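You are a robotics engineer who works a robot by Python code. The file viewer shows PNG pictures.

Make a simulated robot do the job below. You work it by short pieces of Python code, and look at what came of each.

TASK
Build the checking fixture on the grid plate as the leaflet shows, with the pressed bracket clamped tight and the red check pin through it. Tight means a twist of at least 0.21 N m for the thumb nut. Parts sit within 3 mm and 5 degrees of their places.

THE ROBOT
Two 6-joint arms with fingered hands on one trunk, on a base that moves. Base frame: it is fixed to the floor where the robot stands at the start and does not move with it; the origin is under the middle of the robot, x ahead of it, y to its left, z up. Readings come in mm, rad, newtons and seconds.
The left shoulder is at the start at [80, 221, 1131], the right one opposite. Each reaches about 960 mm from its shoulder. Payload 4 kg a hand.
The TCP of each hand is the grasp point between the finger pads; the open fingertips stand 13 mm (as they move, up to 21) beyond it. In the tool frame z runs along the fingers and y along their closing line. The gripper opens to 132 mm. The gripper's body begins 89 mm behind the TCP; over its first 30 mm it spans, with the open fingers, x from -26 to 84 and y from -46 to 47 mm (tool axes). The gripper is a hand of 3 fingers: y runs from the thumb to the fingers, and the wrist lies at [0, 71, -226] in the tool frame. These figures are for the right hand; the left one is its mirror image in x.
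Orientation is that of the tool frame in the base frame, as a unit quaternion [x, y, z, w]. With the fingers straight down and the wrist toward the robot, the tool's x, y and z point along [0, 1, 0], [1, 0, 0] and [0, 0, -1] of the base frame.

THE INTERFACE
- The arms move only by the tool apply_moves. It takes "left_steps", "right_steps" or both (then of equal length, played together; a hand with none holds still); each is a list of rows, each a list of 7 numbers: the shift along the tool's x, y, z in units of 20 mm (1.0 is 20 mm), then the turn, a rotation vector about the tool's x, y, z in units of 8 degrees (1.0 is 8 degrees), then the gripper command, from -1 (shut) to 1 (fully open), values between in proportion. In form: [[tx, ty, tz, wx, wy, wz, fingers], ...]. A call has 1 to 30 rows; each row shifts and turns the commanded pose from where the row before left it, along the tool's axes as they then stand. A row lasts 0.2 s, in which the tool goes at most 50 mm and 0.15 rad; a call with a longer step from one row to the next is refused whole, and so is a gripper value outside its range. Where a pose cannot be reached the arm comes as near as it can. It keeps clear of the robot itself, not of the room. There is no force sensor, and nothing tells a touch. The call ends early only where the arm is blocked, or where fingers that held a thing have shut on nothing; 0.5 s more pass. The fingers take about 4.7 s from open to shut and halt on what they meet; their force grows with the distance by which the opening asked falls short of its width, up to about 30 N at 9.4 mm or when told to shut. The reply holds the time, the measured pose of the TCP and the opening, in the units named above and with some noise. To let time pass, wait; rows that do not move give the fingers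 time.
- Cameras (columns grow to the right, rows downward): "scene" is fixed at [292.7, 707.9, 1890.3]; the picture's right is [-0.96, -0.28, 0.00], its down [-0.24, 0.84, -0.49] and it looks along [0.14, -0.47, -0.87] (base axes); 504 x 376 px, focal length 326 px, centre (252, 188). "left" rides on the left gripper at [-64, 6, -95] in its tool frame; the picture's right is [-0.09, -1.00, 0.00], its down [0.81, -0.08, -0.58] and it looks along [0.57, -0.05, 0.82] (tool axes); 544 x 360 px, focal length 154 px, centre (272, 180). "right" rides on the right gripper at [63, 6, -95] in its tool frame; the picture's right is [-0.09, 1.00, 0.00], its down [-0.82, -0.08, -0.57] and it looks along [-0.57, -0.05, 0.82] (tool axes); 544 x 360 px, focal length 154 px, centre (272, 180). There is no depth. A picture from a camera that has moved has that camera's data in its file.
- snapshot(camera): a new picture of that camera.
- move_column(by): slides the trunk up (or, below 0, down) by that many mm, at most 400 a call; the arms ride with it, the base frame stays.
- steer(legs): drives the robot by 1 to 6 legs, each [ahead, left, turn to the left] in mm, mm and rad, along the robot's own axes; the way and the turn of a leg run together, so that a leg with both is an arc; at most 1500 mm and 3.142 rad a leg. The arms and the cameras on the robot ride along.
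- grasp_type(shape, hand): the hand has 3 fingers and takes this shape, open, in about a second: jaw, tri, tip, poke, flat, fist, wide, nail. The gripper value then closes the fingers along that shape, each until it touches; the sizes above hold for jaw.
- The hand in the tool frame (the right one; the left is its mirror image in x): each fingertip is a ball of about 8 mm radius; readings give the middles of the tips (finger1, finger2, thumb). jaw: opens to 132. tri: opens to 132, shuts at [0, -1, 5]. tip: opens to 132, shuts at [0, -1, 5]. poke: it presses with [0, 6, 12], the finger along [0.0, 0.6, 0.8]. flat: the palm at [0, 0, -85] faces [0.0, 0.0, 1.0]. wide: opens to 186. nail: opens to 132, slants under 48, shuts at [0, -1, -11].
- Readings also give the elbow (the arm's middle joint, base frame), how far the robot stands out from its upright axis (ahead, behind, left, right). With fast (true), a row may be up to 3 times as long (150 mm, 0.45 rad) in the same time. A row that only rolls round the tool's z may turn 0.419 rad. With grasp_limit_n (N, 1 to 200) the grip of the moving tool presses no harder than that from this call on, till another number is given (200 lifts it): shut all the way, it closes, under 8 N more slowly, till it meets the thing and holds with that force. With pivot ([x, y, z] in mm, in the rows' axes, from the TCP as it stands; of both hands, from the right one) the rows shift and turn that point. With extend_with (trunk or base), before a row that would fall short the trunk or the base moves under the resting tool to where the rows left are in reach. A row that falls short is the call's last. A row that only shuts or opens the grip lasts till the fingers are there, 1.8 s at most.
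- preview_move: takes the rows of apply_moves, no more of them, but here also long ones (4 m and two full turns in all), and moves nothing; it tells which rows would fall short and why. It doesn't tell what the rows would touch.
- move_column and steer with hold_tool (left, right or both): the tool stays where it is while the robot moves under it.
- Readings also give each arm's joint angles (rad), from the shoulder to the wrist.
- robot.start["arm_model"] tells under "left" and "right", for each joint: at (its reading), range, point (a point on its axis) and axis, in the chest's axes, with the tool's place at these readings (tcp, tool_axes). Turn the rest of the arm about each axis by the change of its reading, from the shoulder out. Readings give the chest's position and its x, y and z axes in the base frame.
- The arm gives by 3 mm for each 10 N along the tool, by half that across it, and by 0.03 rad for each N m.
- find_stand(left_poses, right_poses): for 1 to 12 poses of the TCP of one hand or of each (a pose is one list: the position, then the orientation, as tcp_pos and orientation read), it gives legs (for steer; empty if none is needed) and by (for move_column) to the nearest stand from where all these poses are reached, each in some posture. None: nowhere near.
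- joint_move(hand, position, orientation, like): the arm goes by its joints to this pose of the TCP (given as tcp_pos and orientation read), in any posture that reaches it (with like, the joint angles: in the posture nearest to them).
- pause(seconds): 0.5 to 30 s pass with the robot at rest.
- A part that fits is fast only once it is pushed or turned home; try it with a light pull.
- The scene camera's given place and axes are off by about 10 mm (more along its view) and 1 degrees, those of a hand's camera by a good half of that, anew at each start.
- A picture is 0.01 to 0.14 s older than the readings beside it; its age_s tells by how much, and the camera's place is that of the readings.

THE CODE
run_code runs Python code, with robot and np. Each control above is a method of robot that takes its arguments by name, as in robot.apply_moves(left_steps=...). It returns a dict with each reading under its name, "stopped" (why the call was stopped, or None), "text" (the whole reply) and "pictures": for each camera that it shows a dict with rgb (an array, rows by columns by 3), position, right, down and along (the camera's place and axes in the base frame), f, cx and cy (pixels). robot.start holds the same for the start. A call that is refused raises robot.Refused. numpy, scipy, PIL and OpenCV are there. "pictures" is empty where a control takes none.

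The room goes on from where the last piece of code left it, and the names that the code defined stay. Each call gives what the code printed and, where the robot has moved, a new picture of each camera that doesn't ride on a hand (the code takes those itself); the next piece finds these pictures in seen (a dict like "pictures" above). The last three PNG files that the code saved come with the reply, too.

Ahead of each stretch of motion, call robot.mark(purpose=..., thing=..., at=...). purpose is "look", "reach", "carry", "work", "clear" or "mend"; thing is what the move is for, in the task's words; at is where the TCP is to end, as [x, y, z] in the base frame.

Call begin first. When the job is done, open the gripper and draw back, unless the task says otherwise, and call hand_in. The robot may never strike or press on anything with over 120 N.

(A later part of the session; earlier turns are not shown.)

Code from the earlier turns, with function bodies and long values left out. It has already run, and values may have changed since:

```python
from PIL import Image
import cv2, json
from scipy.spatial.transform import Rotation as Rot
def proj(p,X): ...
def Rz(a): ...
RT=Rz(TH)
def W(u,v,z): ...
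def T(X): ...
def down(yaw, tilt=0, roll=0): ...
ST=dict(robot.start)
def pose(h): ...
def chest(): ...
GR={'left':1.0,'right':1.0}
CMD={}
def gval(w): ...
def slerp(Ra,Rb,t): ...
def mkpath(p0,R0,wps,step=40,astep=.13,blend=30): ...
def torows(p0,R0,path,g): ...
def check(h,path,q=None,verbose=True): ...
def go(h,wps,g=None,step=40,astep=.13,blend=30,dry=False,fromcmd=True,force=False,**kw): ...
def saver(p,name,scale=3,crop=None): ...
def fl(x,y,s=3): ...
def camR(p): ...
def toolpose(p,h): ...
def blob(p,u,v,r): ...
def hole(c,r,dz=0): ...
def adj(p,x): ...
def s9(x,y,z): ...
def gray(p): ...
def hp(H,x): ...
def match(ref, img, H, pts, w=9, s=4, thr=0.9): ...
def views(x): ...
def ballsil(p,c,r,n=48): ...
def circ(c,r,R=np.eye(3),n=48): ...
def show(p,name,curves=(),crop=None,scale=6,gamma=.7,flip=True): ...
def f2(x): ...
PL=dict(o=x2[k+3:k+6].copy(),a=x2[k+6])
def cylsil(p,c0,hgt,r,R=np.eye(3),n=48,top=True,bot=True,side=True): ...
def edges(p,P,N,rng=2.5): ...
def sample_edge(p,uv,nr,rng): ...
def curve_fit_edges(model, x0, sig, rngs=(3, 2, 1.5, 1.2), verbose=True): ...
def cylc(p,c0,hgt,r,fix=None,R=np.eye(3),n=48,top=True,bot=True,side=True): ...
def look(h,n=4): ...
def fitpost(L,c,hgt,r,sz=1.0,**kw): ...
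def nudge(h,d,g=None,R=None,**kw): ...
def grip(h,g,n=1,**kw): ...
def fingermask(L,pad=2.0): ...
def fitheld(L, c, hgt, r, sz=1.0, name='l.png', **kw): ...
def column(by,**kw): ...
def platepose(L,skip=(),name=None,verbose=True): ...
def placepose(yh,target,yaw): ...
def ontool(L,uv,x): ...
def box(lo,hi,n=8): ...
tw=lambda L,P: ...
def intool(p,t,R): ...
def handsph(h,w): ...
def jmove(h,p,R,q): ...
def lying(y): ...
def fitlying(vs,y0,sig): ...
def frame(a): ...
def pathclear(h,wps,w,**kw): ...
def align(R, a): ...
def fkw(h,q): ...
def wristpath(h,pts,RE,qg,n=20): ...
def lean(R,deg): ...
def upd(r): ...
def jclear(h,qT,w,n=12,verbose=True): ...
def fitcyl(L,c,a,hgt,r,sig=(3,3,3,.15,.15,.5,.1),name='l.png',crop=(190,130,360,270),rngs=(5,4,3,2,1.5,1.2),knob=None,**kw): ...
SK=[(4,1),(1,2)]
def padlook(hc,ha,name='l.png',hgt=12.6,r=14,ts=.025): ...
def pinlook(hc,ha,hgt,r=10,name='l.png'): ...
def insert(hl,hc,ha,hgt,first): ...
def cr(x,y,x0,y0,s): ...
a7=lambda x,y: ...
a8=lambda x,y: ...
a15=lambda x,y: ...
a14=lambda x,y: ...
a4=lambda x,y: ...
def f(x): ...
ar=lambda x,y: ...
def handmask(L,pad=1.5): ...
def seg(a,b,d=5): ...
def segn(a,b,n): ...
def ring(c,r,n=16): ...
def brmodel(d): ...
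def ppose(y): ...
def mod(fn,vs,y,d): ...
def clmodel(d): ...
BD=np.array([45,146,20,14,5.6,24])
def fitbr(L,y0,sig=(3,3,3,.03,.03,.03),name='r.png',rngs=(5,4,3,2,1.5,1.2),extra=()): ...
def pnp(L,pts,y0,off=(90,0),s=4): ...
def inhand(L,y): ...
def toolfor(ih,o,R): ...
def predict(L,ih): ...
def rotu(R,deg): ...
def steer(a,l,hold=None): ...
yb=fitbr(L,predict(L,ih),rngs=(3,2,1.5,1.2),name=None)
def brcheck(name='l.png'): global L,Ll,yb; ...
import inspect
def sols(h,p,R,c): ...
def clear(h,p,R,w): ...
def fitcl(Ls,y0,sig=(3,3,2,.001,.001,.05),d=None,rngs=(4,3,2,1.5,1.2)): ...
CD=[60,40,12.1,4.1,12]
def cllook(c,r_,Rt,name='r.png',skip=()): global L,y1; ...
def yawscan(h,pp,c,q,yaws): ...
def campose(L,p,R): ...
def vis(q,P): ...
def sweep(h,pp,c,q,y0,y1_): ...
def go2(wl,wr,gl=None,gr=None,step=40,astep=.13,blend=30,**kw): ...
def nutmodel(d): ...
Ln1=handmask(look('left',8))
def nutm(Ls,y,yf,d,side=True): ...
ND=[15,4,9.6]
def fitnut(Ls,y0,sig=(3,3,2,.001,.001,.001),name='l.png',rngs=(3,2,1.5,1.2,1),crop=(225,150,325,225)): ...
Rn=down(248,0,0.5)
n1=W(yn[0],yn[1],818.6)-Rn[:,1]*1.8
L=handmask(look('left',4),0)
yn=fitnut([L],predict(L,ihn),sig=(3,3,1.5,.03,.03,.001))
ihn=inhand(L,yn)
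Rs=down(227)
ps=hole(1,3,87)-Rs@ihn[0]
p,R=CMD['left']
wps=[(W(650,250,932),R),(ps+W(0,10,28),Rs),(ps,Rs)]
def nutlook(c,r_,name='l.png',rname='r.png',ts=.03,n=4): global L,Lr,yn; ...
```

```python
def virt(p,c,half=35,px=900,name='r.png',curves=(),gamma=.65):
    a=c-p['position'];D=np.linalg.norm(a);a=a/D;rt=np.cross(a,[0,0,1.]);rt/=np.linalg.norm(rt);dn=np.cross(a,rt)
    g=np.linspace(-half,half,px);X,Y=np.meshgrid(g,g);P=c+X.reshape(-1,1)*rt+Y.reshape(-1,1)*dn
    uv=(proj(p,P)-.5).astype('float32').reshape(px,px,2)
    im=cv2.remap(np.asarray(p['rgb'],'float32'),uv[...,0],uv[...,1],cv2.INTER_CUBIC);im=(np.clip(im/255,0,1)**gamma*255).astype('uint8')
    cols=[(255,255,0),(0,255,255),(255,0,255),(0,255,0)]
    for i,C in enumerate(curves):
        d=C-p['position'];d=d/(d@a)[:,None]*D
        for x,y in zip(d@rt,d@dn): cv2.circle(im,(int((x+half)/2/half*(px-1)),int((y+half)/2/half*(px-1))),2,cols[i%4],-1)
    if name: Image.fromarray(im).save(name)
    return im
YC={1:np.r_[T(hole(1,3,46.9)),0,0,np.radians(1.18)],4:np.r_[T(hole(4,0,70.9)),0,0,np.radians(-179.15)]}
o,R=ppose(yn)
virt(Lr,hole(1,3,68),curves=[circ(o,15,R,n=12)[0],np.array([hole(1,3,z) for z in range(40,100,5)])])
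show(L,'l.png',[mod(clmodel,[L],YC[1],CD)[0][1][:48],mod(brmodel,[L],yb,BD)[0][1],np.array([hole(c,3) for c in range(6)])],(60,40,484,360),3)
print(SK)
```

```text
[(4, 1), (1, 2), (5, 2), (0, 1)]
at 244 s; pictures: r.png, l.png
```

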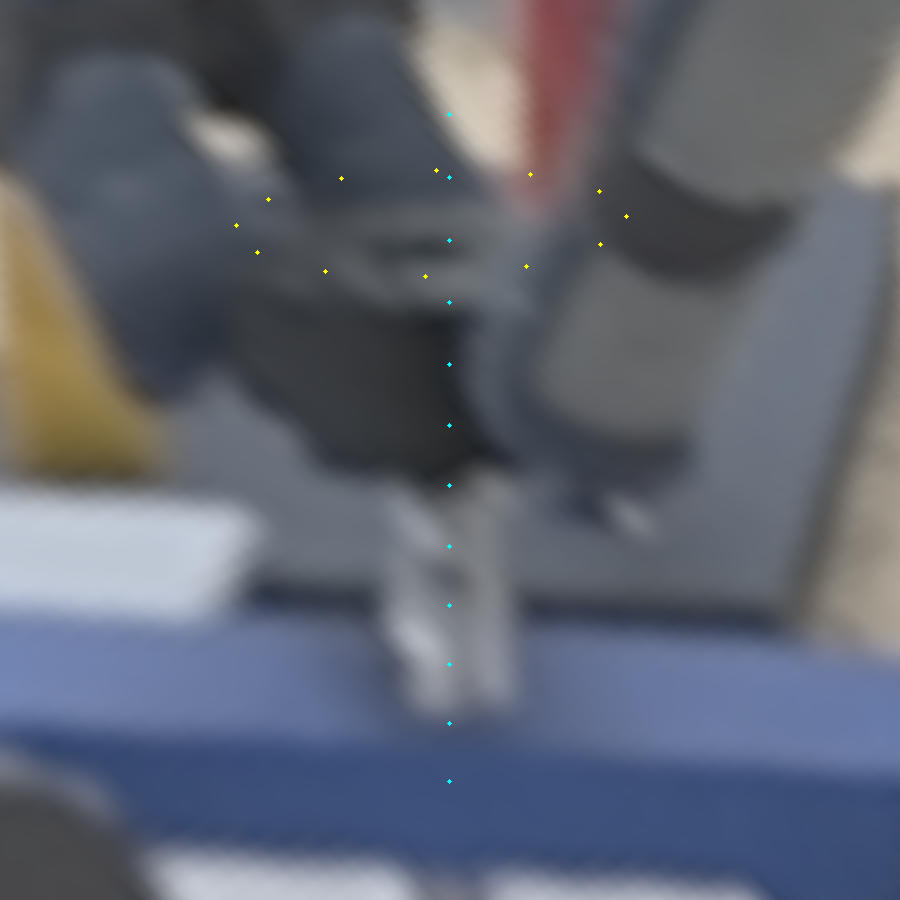

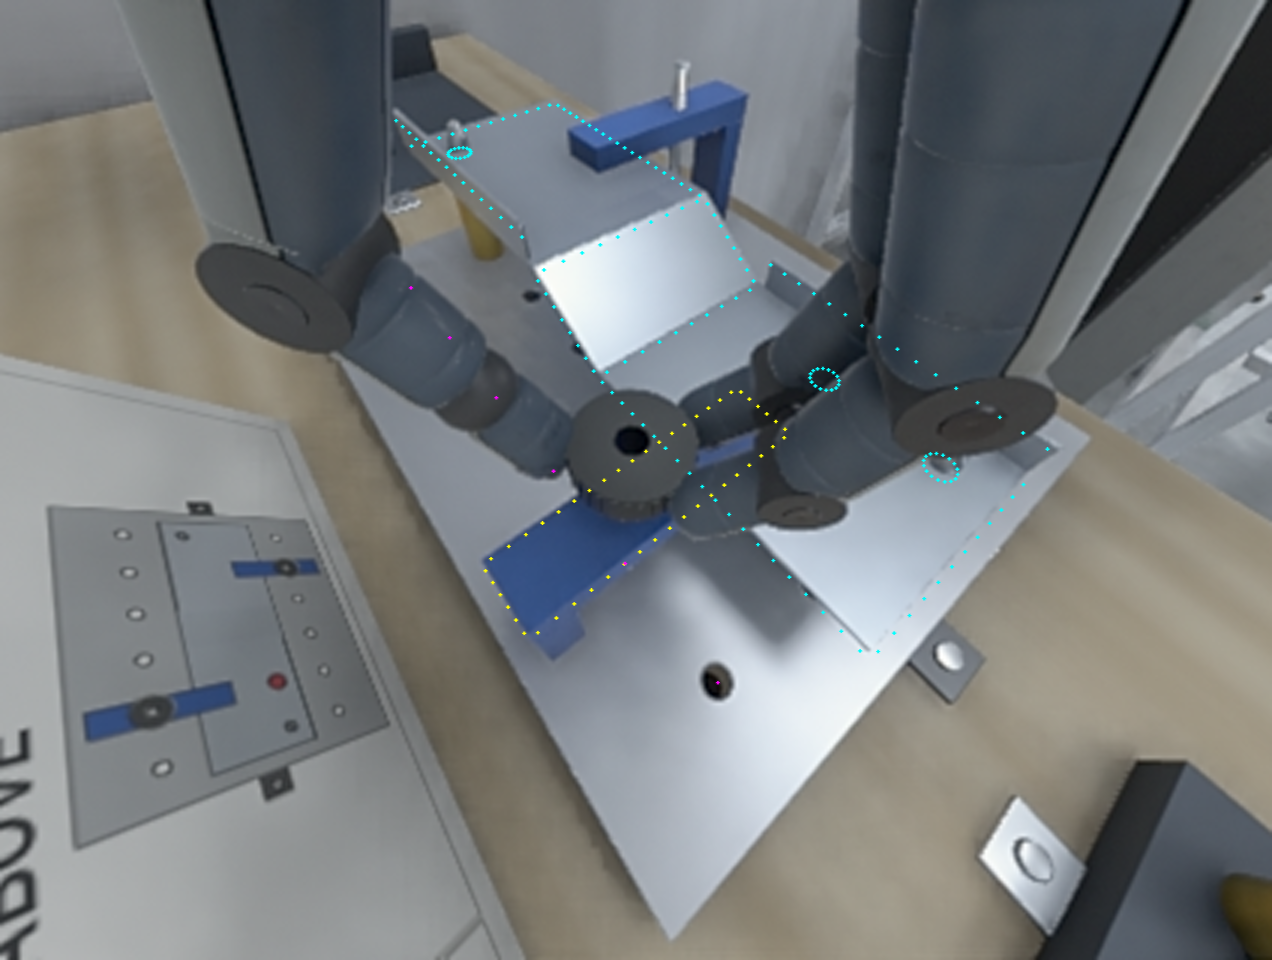

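```python
print(PL)
YB=np.r_[T((hole(0,1,34.9)+hole(5,2,34.9))/2),0,0,np.radians(.58)];print(YB)
def scenepose(L,nut=None,name=None):
    L=handmask(dict(L),2);m=L['mask'].astype('uint8')
    if nut is not None:
        o,R=nut;P=np.vstack([circ(o-R[:,2]*d,17,R)[0] for d in(0,11)]);cv2.fillConvexPoly(m,cv2.convexHull(proj(L,P).astype(np.int32)),1)
    m2=m.copy()
    for y in YC.values():
        o,R=ppose(y)
        for lo,hi in(([-62,-14,-13],[42,14,1]),([26,-14,-(y[2]-819)],[42,14,0])):
            P=o+np.array([[a,b,c] for a in(lo[0],hi[0]) for b in(lo[1],hi[1]) for c in(lo[2],hi[2])])@R.T
            if ((P-L['position'])@L['along']).min()>10: cv2.fillConvexPoly(m2,cv2.convexHull(proj(L,P).astype(np.int32)),1)
    items=[(m>0,*[a[:48] for a in mod(clmodel,[L],y,CD)[0][1:]]) for y in YC.values()]+[(m2>0,*mod(brmodel,[L],YB,BD)[0][1:])]
    for c in range(6):
        for r_ in(0,3):
            if (c,r_) not in((1,3),(4,0)) and (T(L['position'])[0]>530)==(r_==3):
                P,N=circ(hole(c,r_),5.5,n=10);items.append((m2>0,P,np.cross([0,0,1],N)))
    it2=[]
    for mm,P,Tg in items:
        uv=proj(L,P);ok=((P-L['position'])@L['along']>30)&(uv[:,0]>6)&(uv[:,0]<538)&(uv[:,1]>6)&(uv[:,1]<354)
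        if ok.any(): it2.append((mm,P[ok],Tg[ok]))
    def md(x,xf):
        q=adj(L,x);return [(dict(q,mask=mm),P,Tg) for mm,P,Tg in it2]
    x=curve_fit_edges(md,np.zeros(6),[2,2,2,.003,.003,.003],rngs=(3,2,1.5,1.2))
    q=adj(L,x);dR=camR(q)@camR(L).T;q['R']=dR@L['R'];q['tcp']=q['position']+dR@(L['tcp']-L['position'])
    print('vis-read',T(q['tcp']-L['tcp']),np.degrees(x[3:]),'tcp',T(q['tcp']))
    if name: show(q,name,[i[1] for i in it2],(60,40,484,360),3)
    return q
def nutlook(c,r_,name='l.png',rname='r.png',ts=.02,n=4,y0=None,sname=None):
    global L,Lr,yn
    L=look('left',n);y=predict(L,ihn) if y0 is None else y0
    L=handmask(scenepose(L,ppose(y),sname),0);yn=fitnut([L],predict(L,ihn) if y0 is None else y0,sig=(2,2,1.5,ts,ts,.001),name=name)
    o,R=ppose(yn);e=T(o-R[:,2]*18-hole(c,r_,0));print('nut bottom - stud foot',e,'top',T(o-hole(c,r_,0)),'tips',L['tips'].tolist())
    if rname:
        Lr=platepose(look('right',6),skip=SK,verbose=False);z0=24*(c==4)
        virt(Lr,hole(c,r_,68+z0),name=rname,curves=[circ(o,15,R,n=12)[0],np.array([hole(c,r_,z+z0) for z in range(47,100,6)])])
    return e
e=nutlook(1,3,name=None,sname='l.png')
```

```text
{'o': array([452.52,  12.46, 819.58]), 'a': np.float64(0.010115189788726886)}
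[ 528.78 -111.78  854.48    0.      0.      0.01]
look: tcp [601.24 -36.59 903.66] err [-1.62  1.47 -0.71] rot [ 0.22 -0.06 -0.03]
  n 166 med px 0.23 vis-read [ 0.7   0.81 -1.93] [ 0.03 -0.37 -0.08] tcp [601.94 -35.78 901.73]
  n 72 med px 0.1 nut top [602.05 -33.9  903.7 ] tilt [-1.45  0.21] in tool [-1.45  1.22 -1.95]
nut bottom - stud foot [-0.51  2.05 66.13] top [-0.96  2.12 84.12] tips [[-11.4, 18.0, 5.5], [12.1, 19.3, 5.2], [0.1, -20.4, 3.5]]
look: tcp [ 621.03 -379.48  929.91] err [1.03 0.52 0.91] rot [0.38 0.13 0.13]
at 244 s; pictures: l.png, r.png
```

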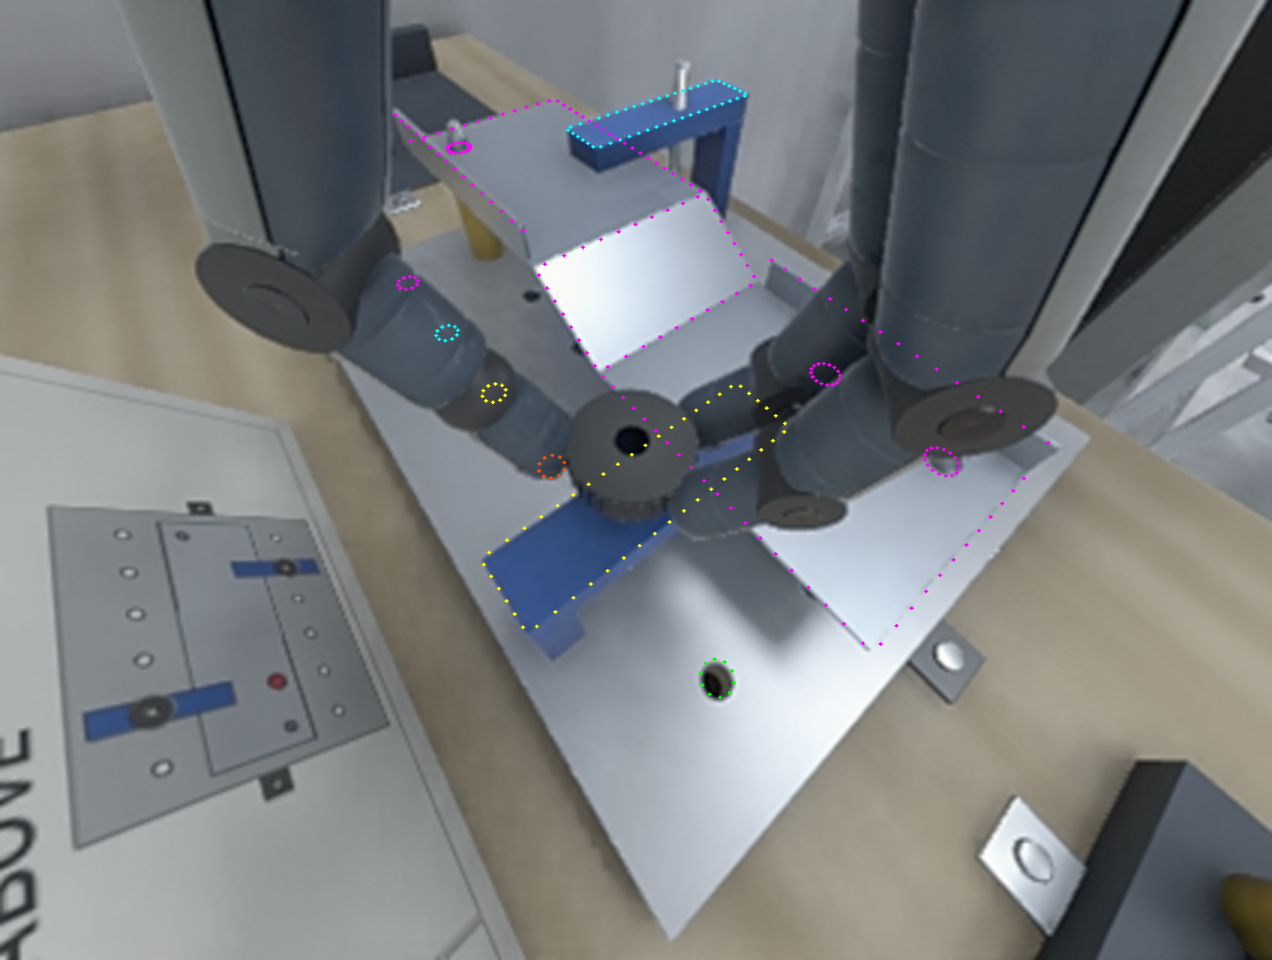

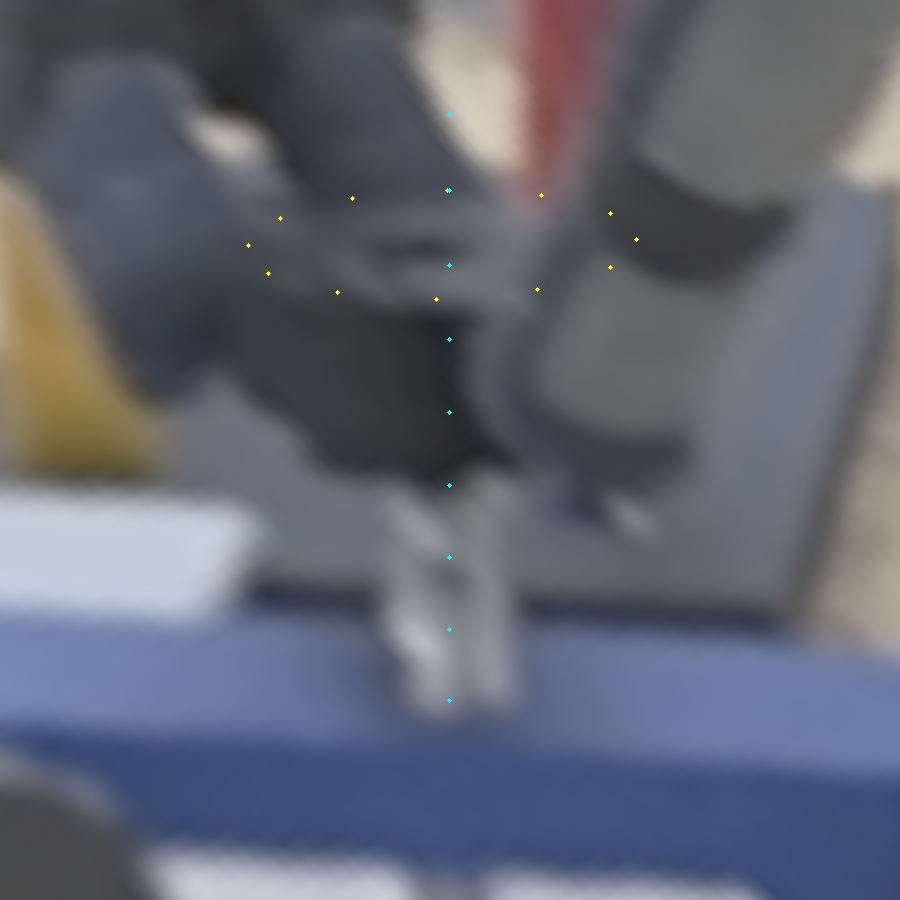

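```python
L0=handmask(look('left',8),2)
m=L0['mask'].astype('uint8');o,R=ppose(predict(L0,ihn));P=np.vstack([circ(o-R[:,2]*d,17,R)[0] for d in(0,11)]);cv2.fillConvexPoly(m,cv2.convexHull(proj(L0,P).astype(np.int32)),1);L0['mask']=m>0
for dz in(0,1,2,3):
    yy=fitcl([L0],YC[1]+[0,0,dz,0,0,0],sig=(2,2,.01,.0001,.0001,.005),rngs=(2,1.5,1.2));print('   nut-clamp',T(L0['tcp']+L0['R']@[-1.45,1.22,-1.95])-yy[:3])
show(L,'l.png',[mod(clmodel,[L],YC[1],CD)[0][1][:48],circ(hole(0,3),5.5,n=12)[0]],(210,170,330,280),9)
```

```text
look: tcp [601.24 -36.59 903.66] err [-1.62  1.47 -0.71] rot [ 0.22 -0.06 -0.03]
  n 19 med px 0.09 clamp [602.62 -37.36 866.48] [0.   0.   1.16] in tool [-0.26 -1.6  37.18]
   nut-clamp [-1.29  2.65 39.14]
  n 19 med px 0.1 clamp [602.57 -37.08 867.48] [0.   0.   1.25] in tool [-0.43 -1.37 36.18]
   nut-clamp [-1.23  2.37 38.14]
  n 19 med px 0.1 clamp [602.53 -36.8  868.48] [0.   0.   1.27] in tool [-0.61 -1.14 35.18]
   nut-clamp [-1.19  2.09 37.14]
  n 19 med px 0.09 clamp [602.47 -36.54 869.48] [0.   0.   1.25] in tool [-0.75 -0.92 34.18]
   nut-clamp [-1.13  1.83 36.14]
at 244 s; pictures: l.png
```

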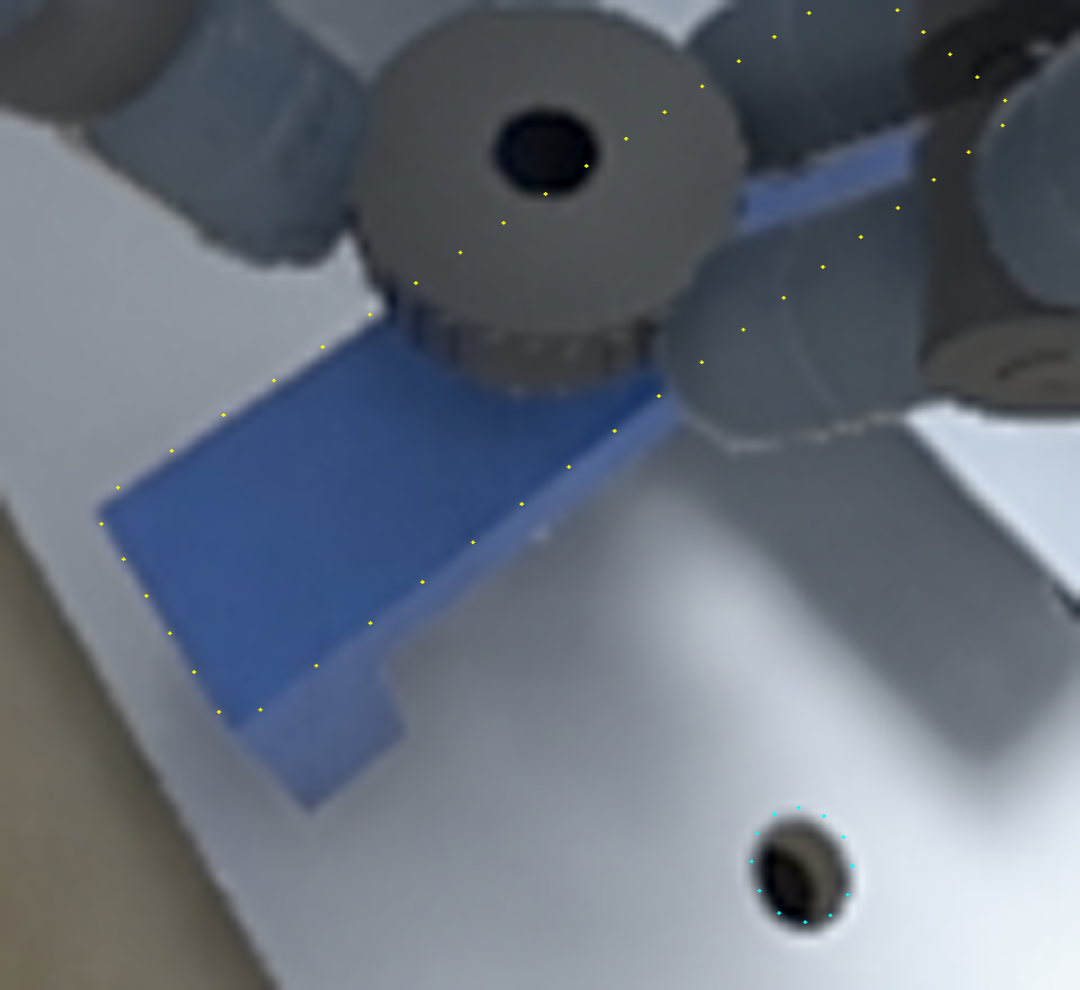

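```python
ND=[15.4,4.1,9.9]
src=inspect.getsource(nutlook).replace('R[:,2]*18','R[:,2]*16');exec(src)
ihn=(np.array([.25,1.1,.55]),CMD['left'][1].T@RT)
r=nudge('left',W(1.1,-.2,-1));e=nutlook(1,3,name=None)
```

```text
left at [603.8  -37.98 901.  ] err [-0.16  0.29 -2.37] rot err [ 0.25  0.03 -0.04] w 24.4 t 245.0
look: tcp [605.44 -36.3  901.62] err [ 1.48  1.97 -1.75] rot [ 0.24 -0.1  -0.07]
  n 166 med px 0.21 vis-read [-1.13 -0.37 -1.9 ] [-0.   -0.4  -0.15] tcp [604.31 -36.67 899.72]
  n 74 med px 0.11 nut top [603.92 -35.92 899.91] tilt [-1.09 -0.9 ] in tool [-0.28  0.8  -0.18]
nut bottom - stud foot [ 1.21  0.36 64.34] top [ 0.9   0.11 80.33] tips [[-11.4, 18.0, 5.5], [12.1, 18.2, 5.4], [0.3, -21.0, 3.5]]
look: tcp [ 621.16 -379.54  929.91] err [1.16 0.46 0.91] rot [0.37 0.13 0.13]
at 245 s; pictures: scene, r.png
```

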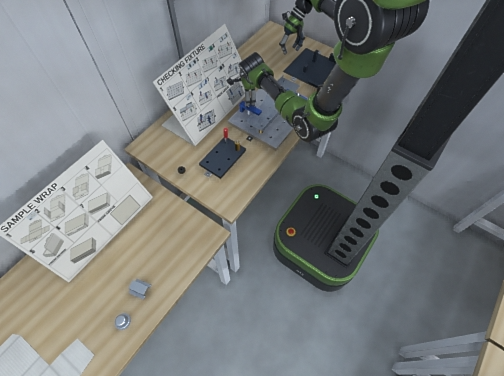

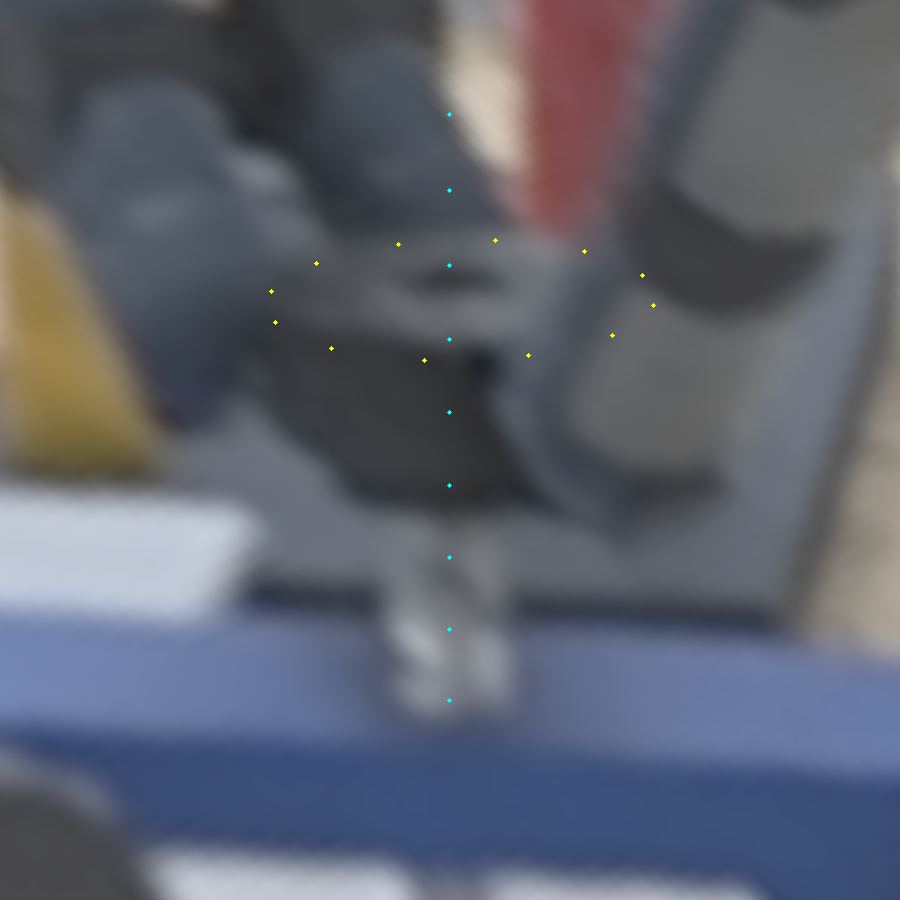

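```python
ihn=inhand(L,yn)
r=nudge('left',W(-.3,0,-4),step=1.4);e=nutlook(1,3)
```

```text
left at [602.93 -38.51 897.7 ] err [-0.73 -0.24 -1.67] rot err [ 0.32 -0.06  0.07] w 24.4 t 245.9
look: tcp [604.77 -37.   897.09] err [ 1.11  1.27 -2.28] rot [ 0.22 -0.16  0.01]
  n 168 med px 0.21 vis-read [-1.22 -0.07  0.28] [ 0.09 -0.37 -0.13] tcp [603.56 -37.07 897.38]
  n 69 med px 0.11 nut top [603.26 -36.22 897.83] tilt [-1.82 -1.93] in tool [-0.42  0.8  -0.44]
nut bottom - stud foot [ 0.75  0.34 62.26] top [ 0.25 -0.19 78.24] tips [[-11.4, 18.0, 5.5], [12.1, 18.2, 5.4], [0.3, -21.0, 3.5]]
look: tcp [ 621.1  -379.36  930.  ] err [1.1  0.64 1.  ] rot [0.37 0.13 0.13]
at 246 s; pictures: scene, l.png, r.png
```

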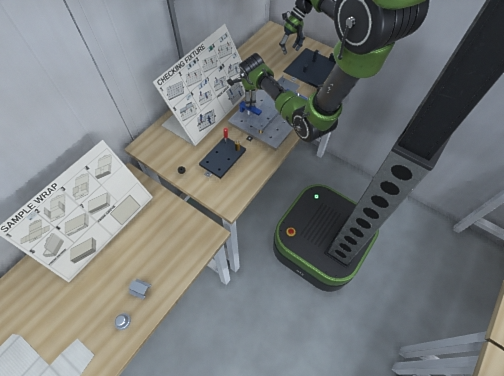

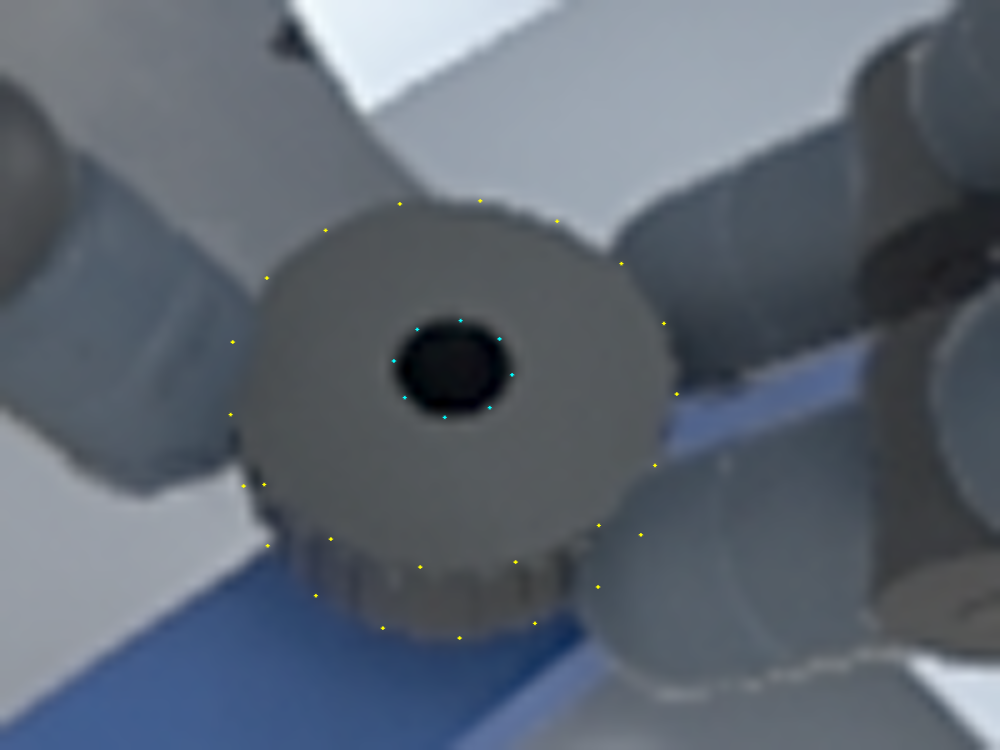

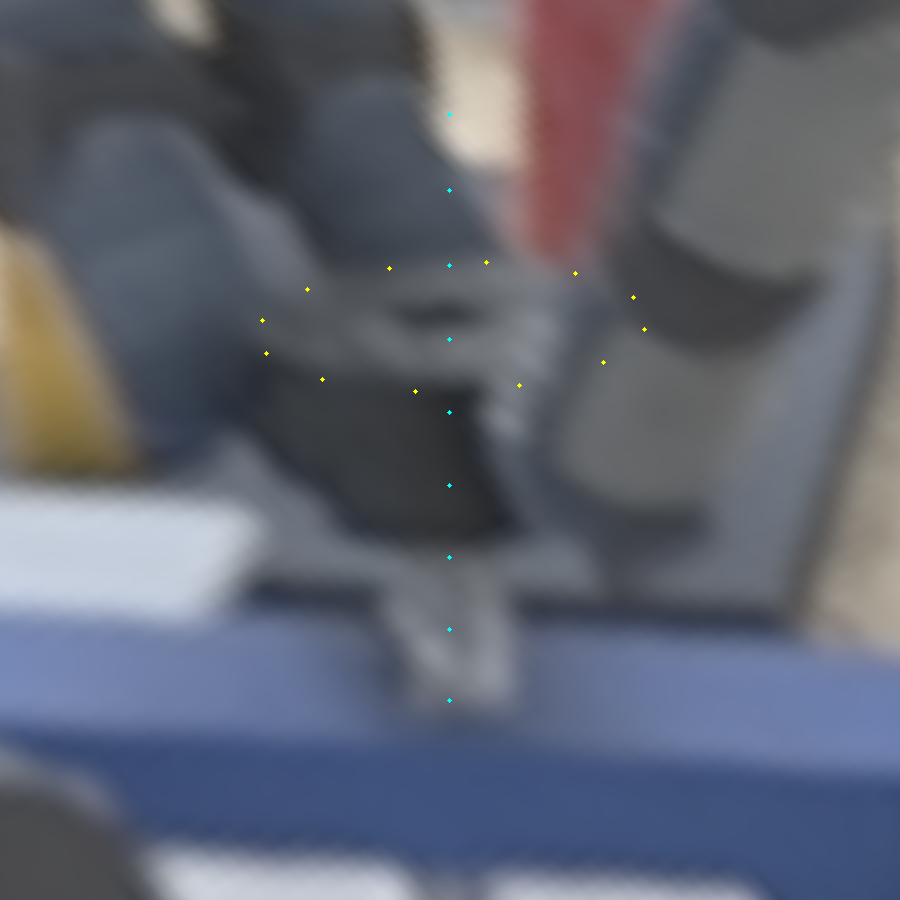

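```python
r=nudge('left',W(.2,0,-3),step=1.5);e=nutlook(1,3,name=None)
```

```text
left at [602.7  -38.17 896.  ] err [-1.16  0.1  -0.37] rot err [ 0.32 -0.06  0.07] w 24.4 t 246.6
look: tcp [604.4  -38.21 896.39] err [0.54 0.05 0.02] rot [ 0.19 -0.06  0.02]
  n 159 med px 0.21 vis-read [-1.07  0.85 -1.3 ] [ 0.1  -0.42 -0.04] tcp [603.33 -37.37 895.09]
  n 71 med px 0.12 nut top [603.21 -36.34 895.91] tilt [-1.97 -2.69] in tool [-0.66  0.8  -0.81]
nut bottom - stud foot [ 0.74  0.43 60.35] top [ 0.19 -0.32 76.32] tips [[-11.4, 18.0, 5.5], [12.1, 18.2, 5.4], [0.3, -21.0, 3.5]]
look: tcp [ 621.16 -379.24  930.  ] err [1.16 0.76 1.  ] rot [0.36 0.13 0.13]
at 247 s; pictures: scene, r.png
```

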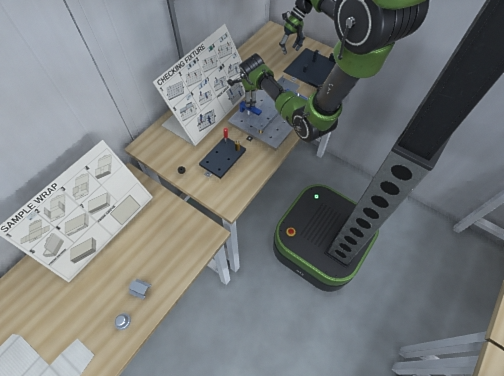

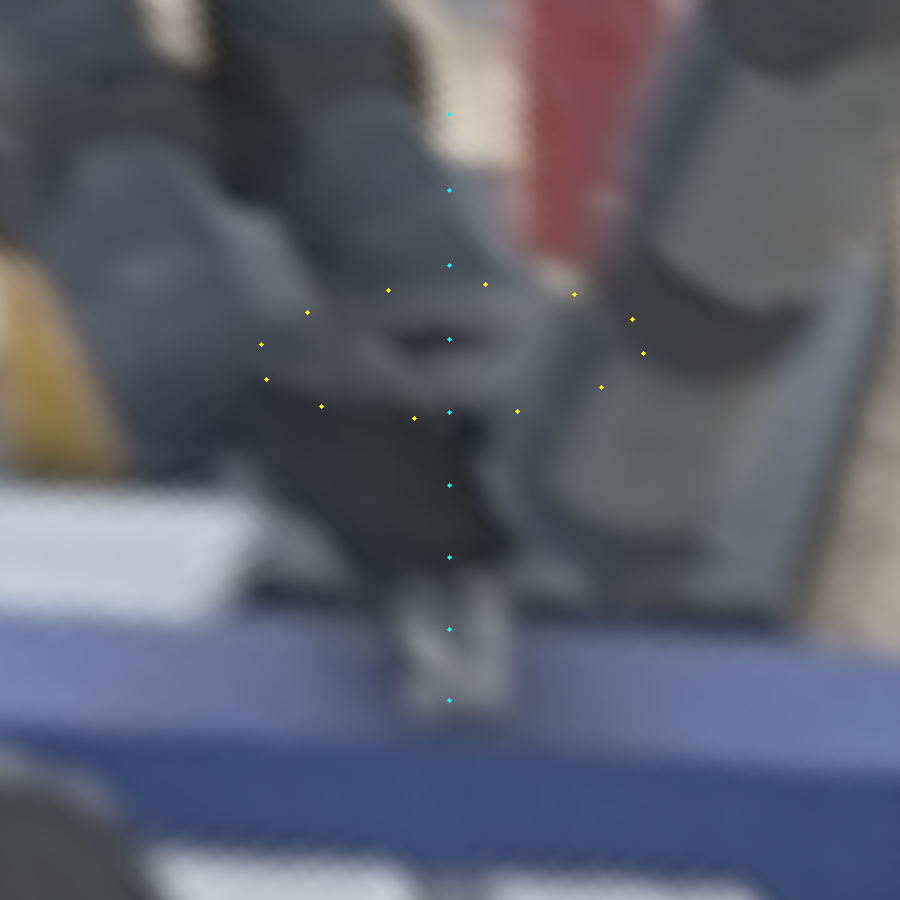

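```python
r=nudge('left',W(.2,0.1,-2.5),step=1.3);e=nutlook(1,3,name=None)
```

```text
left at [602.91 -37.88 892.9 ] err [-1.15  0.29 -0.97] rot err [ 0.32 -0.06 -0.04] w 24.4 t 247.3
look: tcp [603.79 -37.34 893.37] err [-0.27  0.83 -0.5 ] rot [ 0.26 -0.14 -0.04]
  n 162 med px 0.2 vis-read [-0.58  0.12 -1.34] [ 0.02 -0.33 -0.14] tcp [603.21 -37.22 892.04]
  n 70 med px 0.19 nut top [603.07 -36.26 892.56] tilt [-2.08 -2.07] in tool [-0.6   0.76 -0.52]
nut bottom - stud foot [ 0.63  0.34 57.  ] top [ 0.05 -0.24 72.98] tips [[-11.4, 18.0, 5.5], [12.1, 18.2, 5.4], [0.3, -21.0, 3.5]]
look: tcp [ 621.14 -379.45  930.  ] err [1.14 0.55 1.  ] rot [0.37 0.13 0.13]
at 247 s; pictures: scene, r.png
```

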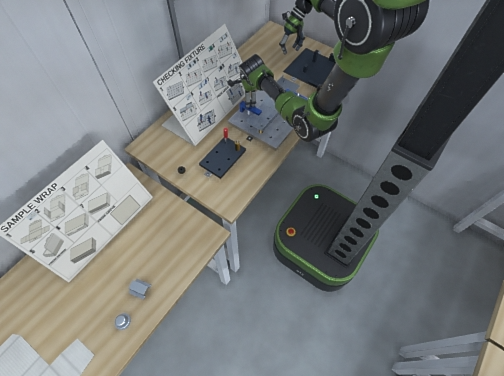

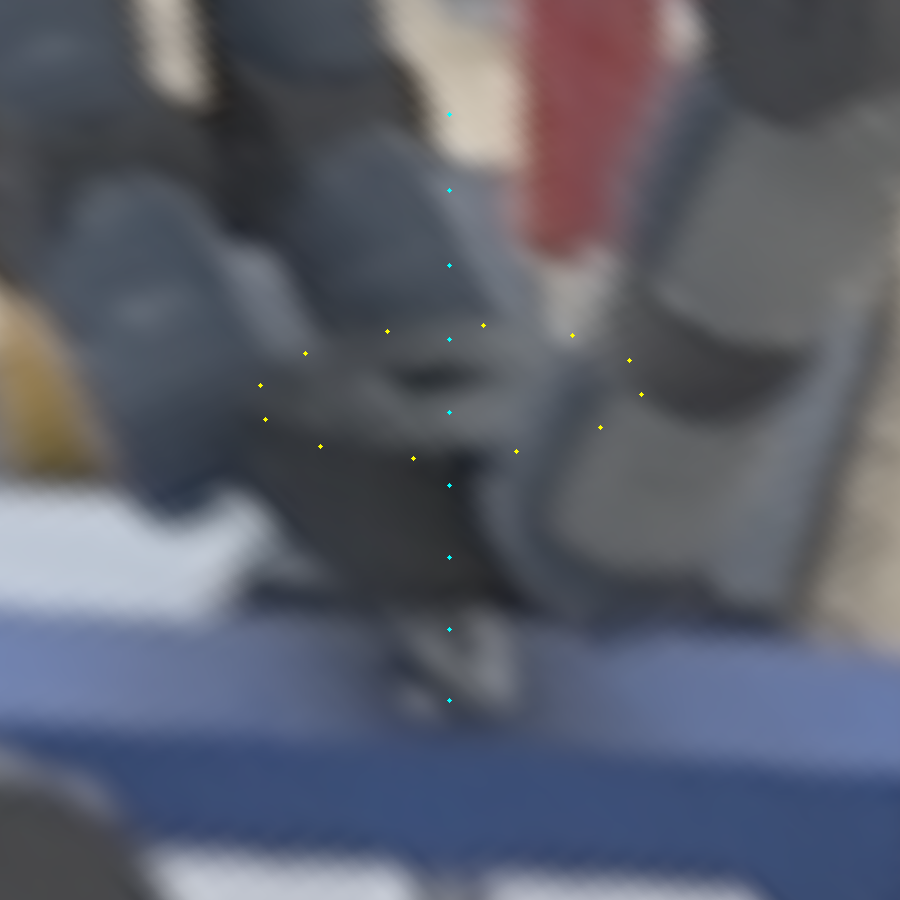

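```python
zprev=e[2];zc=0
for i in range(3):
    r=nudge('left',W(0.1,0,-3),step=1.5);e=nutlook(1,3,name=None,rname=None)
    if zprev-e[2]<1.7 or e[2]<48: break
    zprev=e[2]
e=nutlook(1,3)
```

```text
left at [601.52 -37.85 890.1 ] err [-2.64  0.32 -0.77] rot err [ 0.32 -0.06 -0.04] w 24.3 t 248.2
look: tcp [602.01 -36.6  889.2 ] err [-2.15  1.57 -1.68] rot [ 0.2  -0.04 -0.09]
  n 155 med px 0.21 vis-read [ 0.8  -0.17 -0.05] [ 0.13 -0.27 -0.11] tcp [602.81 -36.77 889.15]
  n 65 med px 0.2 nut top [602.96 -35.93 889.43] tilt [-2.69 -1.47] in tool [-0.71  0.47 -0.27]
nut bottom - stud foot [ 0.7   0.5  53.87] top [-0.06  0.09 69.85] tips [[-11.4, 18.0, 5.5], [12.1, 18.2, 5.4], [0.3, -21.0, 3.5]]
left at [602.93 -37.34 888.4 ] err [-1.33  0.83  0.53] rot err [ 0.41 -0.    0.07] w 24.3 t 248.9
look: tcp [602.71 -37.18 889.76] err [-1.55  0.98  1.89] rot [ 0.22 -0.07 -0.08]
  n 156 med px 0.2 vis-read [ 0.37  0.48 -2.43] [ 0.12 -0.3  -0.15] tcp [603.08 -36.7  887.33]
  n 62 med px 0.18 nut top [603.66 -35.81 888.2 ] tilt [-1.73 -2.32] in tool [-1.05  0.19 -0.86]
nut bottom - stud foot [ 1.13  0.86 52.64] top [ 0.65  0.21 68.62] tips [[-11.4, 18.0, 5.5], [11.3, 16.7, 5.2], [-0.3, -20.3, 3.7]]
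look: tcp [602.71 -37.18 889.76] err [-1.55  0.98  1.89] rot [ 0.22 -0.07 -0.08]
  n 157 med px 0.2 vis-read [ 0.37  0.48 -2.41] [ 0.12 -0.31 -0.14] tcp [603.09 -36.7  887.35]
  n 62 med px 0.15 nut top [603.57 -35.9  887.98] tilt [-1.68 -2.08] in tool [-0.92  0.2  -0.63]
nut bottom - stud foot [ 1.03  0.7  52.42] top [ 0.56  0.12 68.4 ] tips [[-11.4, 18.0, 5.5], [11.3, 16.7, 5.2], [-0.3, -20.3, 3.7]]
look: tcp [ 619.92 -378.77  931.19] err [-0.08  1.23  2.19] rot [0.4 0.1 0.1]
at 249 s; pictures: scene, l.png, r.png
```

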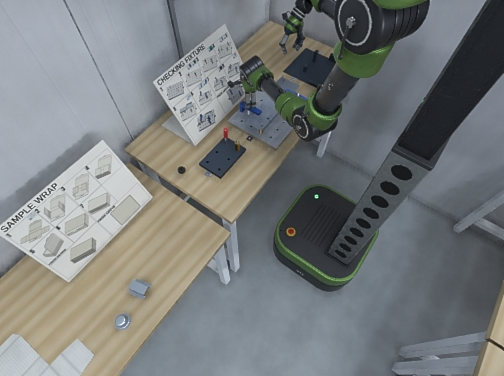

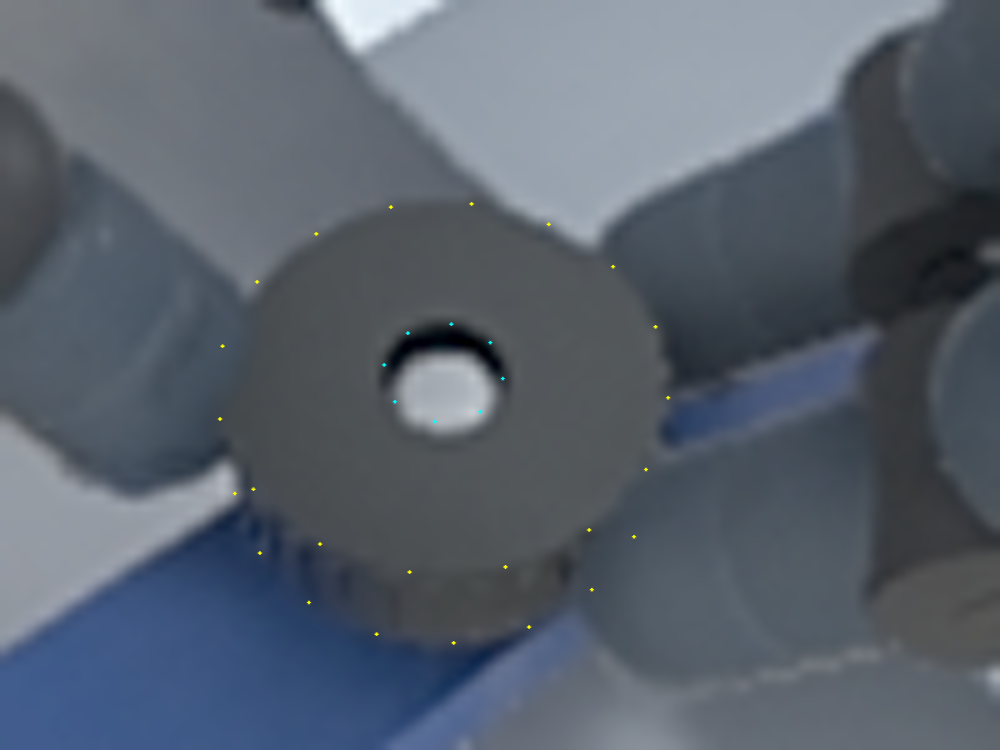

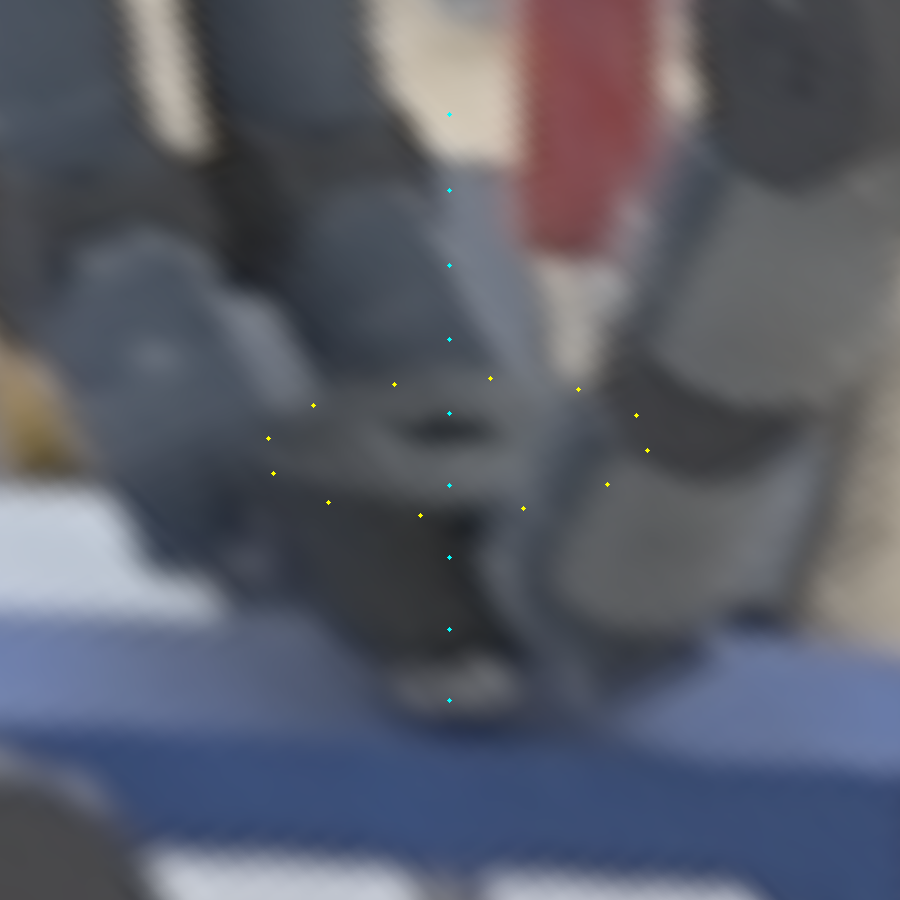

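```python
def strokerows(h,pT,deg,g,rate=.28,ramp=True):
    p0,R0=CMD[h];a=np.radians(deg);s=np.sign(a);rows=[]
    a1=.14*s;d=R0.T@(pT-p0)
    rows.append([*(d/20),0,0,np.degrees(a1)/8,g]);rest=a-a1-(.14*s if ramp else 0);n=int(np.ceil(abs(rest)/rate))
    rows+=[[0,0,0,0,0,np.degrees(rest/n)/8,g]]*n
    if ramp: rows.append([0,0,0,0,0,np.degrees(a1)/8,g])
    return [[float(x) for x in r_] for r_ in rows],(np.array(pT),R0@Rz(a))
AX={1:hole(1,3,0)+W(.3,-.3,0),4:hole(4,0,0)+W(.3,-.3,0)}
p,R=CMD['left'];pT=np.r_[AX[1][:2],p[2]-.5]
rows,end=strokerows('left',pT,330,-1,rate=.21);print(len(rows))
print(robot.preview_move(left_steps=rows)['text'])
out={}
for yv in range(-103,228,10):
    for k,v in clear('left',np.r_[AX[1][:2],883],down(yv),44).items():
        if k not in out or v<out[k][0]: out[k]=(v,yv)
print(out)
```

```text
29
every row is in reach
left fingertips at the last pose, as now bent (base frame): [[544.0, -221.0, 881.0], [532.0, -241.0, 881.0], [571.0, -252.0, 882.0]]
{'s1': ((16.4, 24), 57), 'bs': ((16.9, 24), 87), 'bl': ((14.2, 24), 67), 'c1': ((2.7, 24), -103)}
at 249 s; pictures: scene
```

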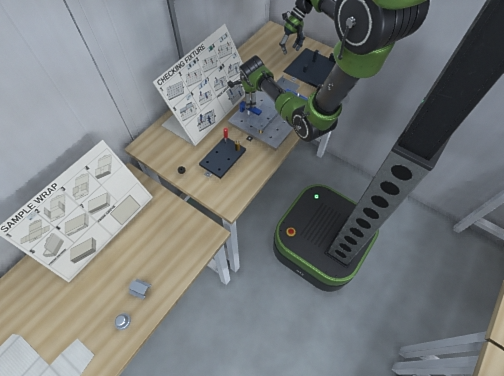

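```python
def stroke(h,pT,deg,g,rate=.28,**kw):
    rows,end=strokerows(h,pT,deg,g,rate)
    r=upd(robot.apply_moves(**{h+'_steps':rows},**kw));GR[h]=g
    if r['stopped']: print(r['text']);CMD.pop(h);Lx=look(h,1);CMD[h]=(Lx['tcp'],Lx['R'])
    else: CMD[h]=end
    p,R=pose(h);print('stroke',deg,'err',T(p-end[0]),'rot',np.degrees(T(Rot.from_matrix(R@end[1].T).as_rotvec())),'w',ST[h+'_width'],ST[h+'_fingertips'],'t',ST['time'],'chest',T(chest()[0]))
    return r
La=L
robot.mark(purpose='work',thing='thumb nut',at=list(pT))
r=stroke('left',pT,330,-1,rate=.21)
ihn=(np.array([-.5,.5,-.5]),CMD['left'][1].T@RT)
e=nutlook(1,3,sname='s.png')
```

```text
stroke 330 err [-0.45  0.34 -0.97] rot [ 0.81  0.05 -0.13] w 22.9 [[-11.8, 16.9, 4.4], [12.2, 16.9, 4.8], [-0.3, -20.3, 3.7]] t 255.2 chest [  80.67  -47.37 1550.9 ]
look: tcp [602.4  -36.77 887.1 ] err [-0.91 -0.45 -0.27] rot [ 0.83  0.03 -0.37]
  n 140 med px 0.2 vis-read [ 1.43  1.14 -1.36] [ 0.1  -0.15 -0.12] tcp [603.83 -35.63 885.74]
  n 54 med px 0.19 nut top [603.13 -35.44 886.65] tilt [-0.57 -1.31] in tool [-0.03  0.74 -0.91]
nut bottom - stud foot [ 0.27  0.95 51.08] top [ 0.11  0.58 67.07] tips [[-11.8, 16.9, 4.4], [12.2, 16.9, 4.8], [-0.3, -20.3, 3.7]]
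look: tcp [ 620.32 -380.93  929.29] err [ 0.32 -0.93  0.29] rot [0.5  0.14 0.04]
at 255 s; pictures: scene, s.png, l.png, r.png
```

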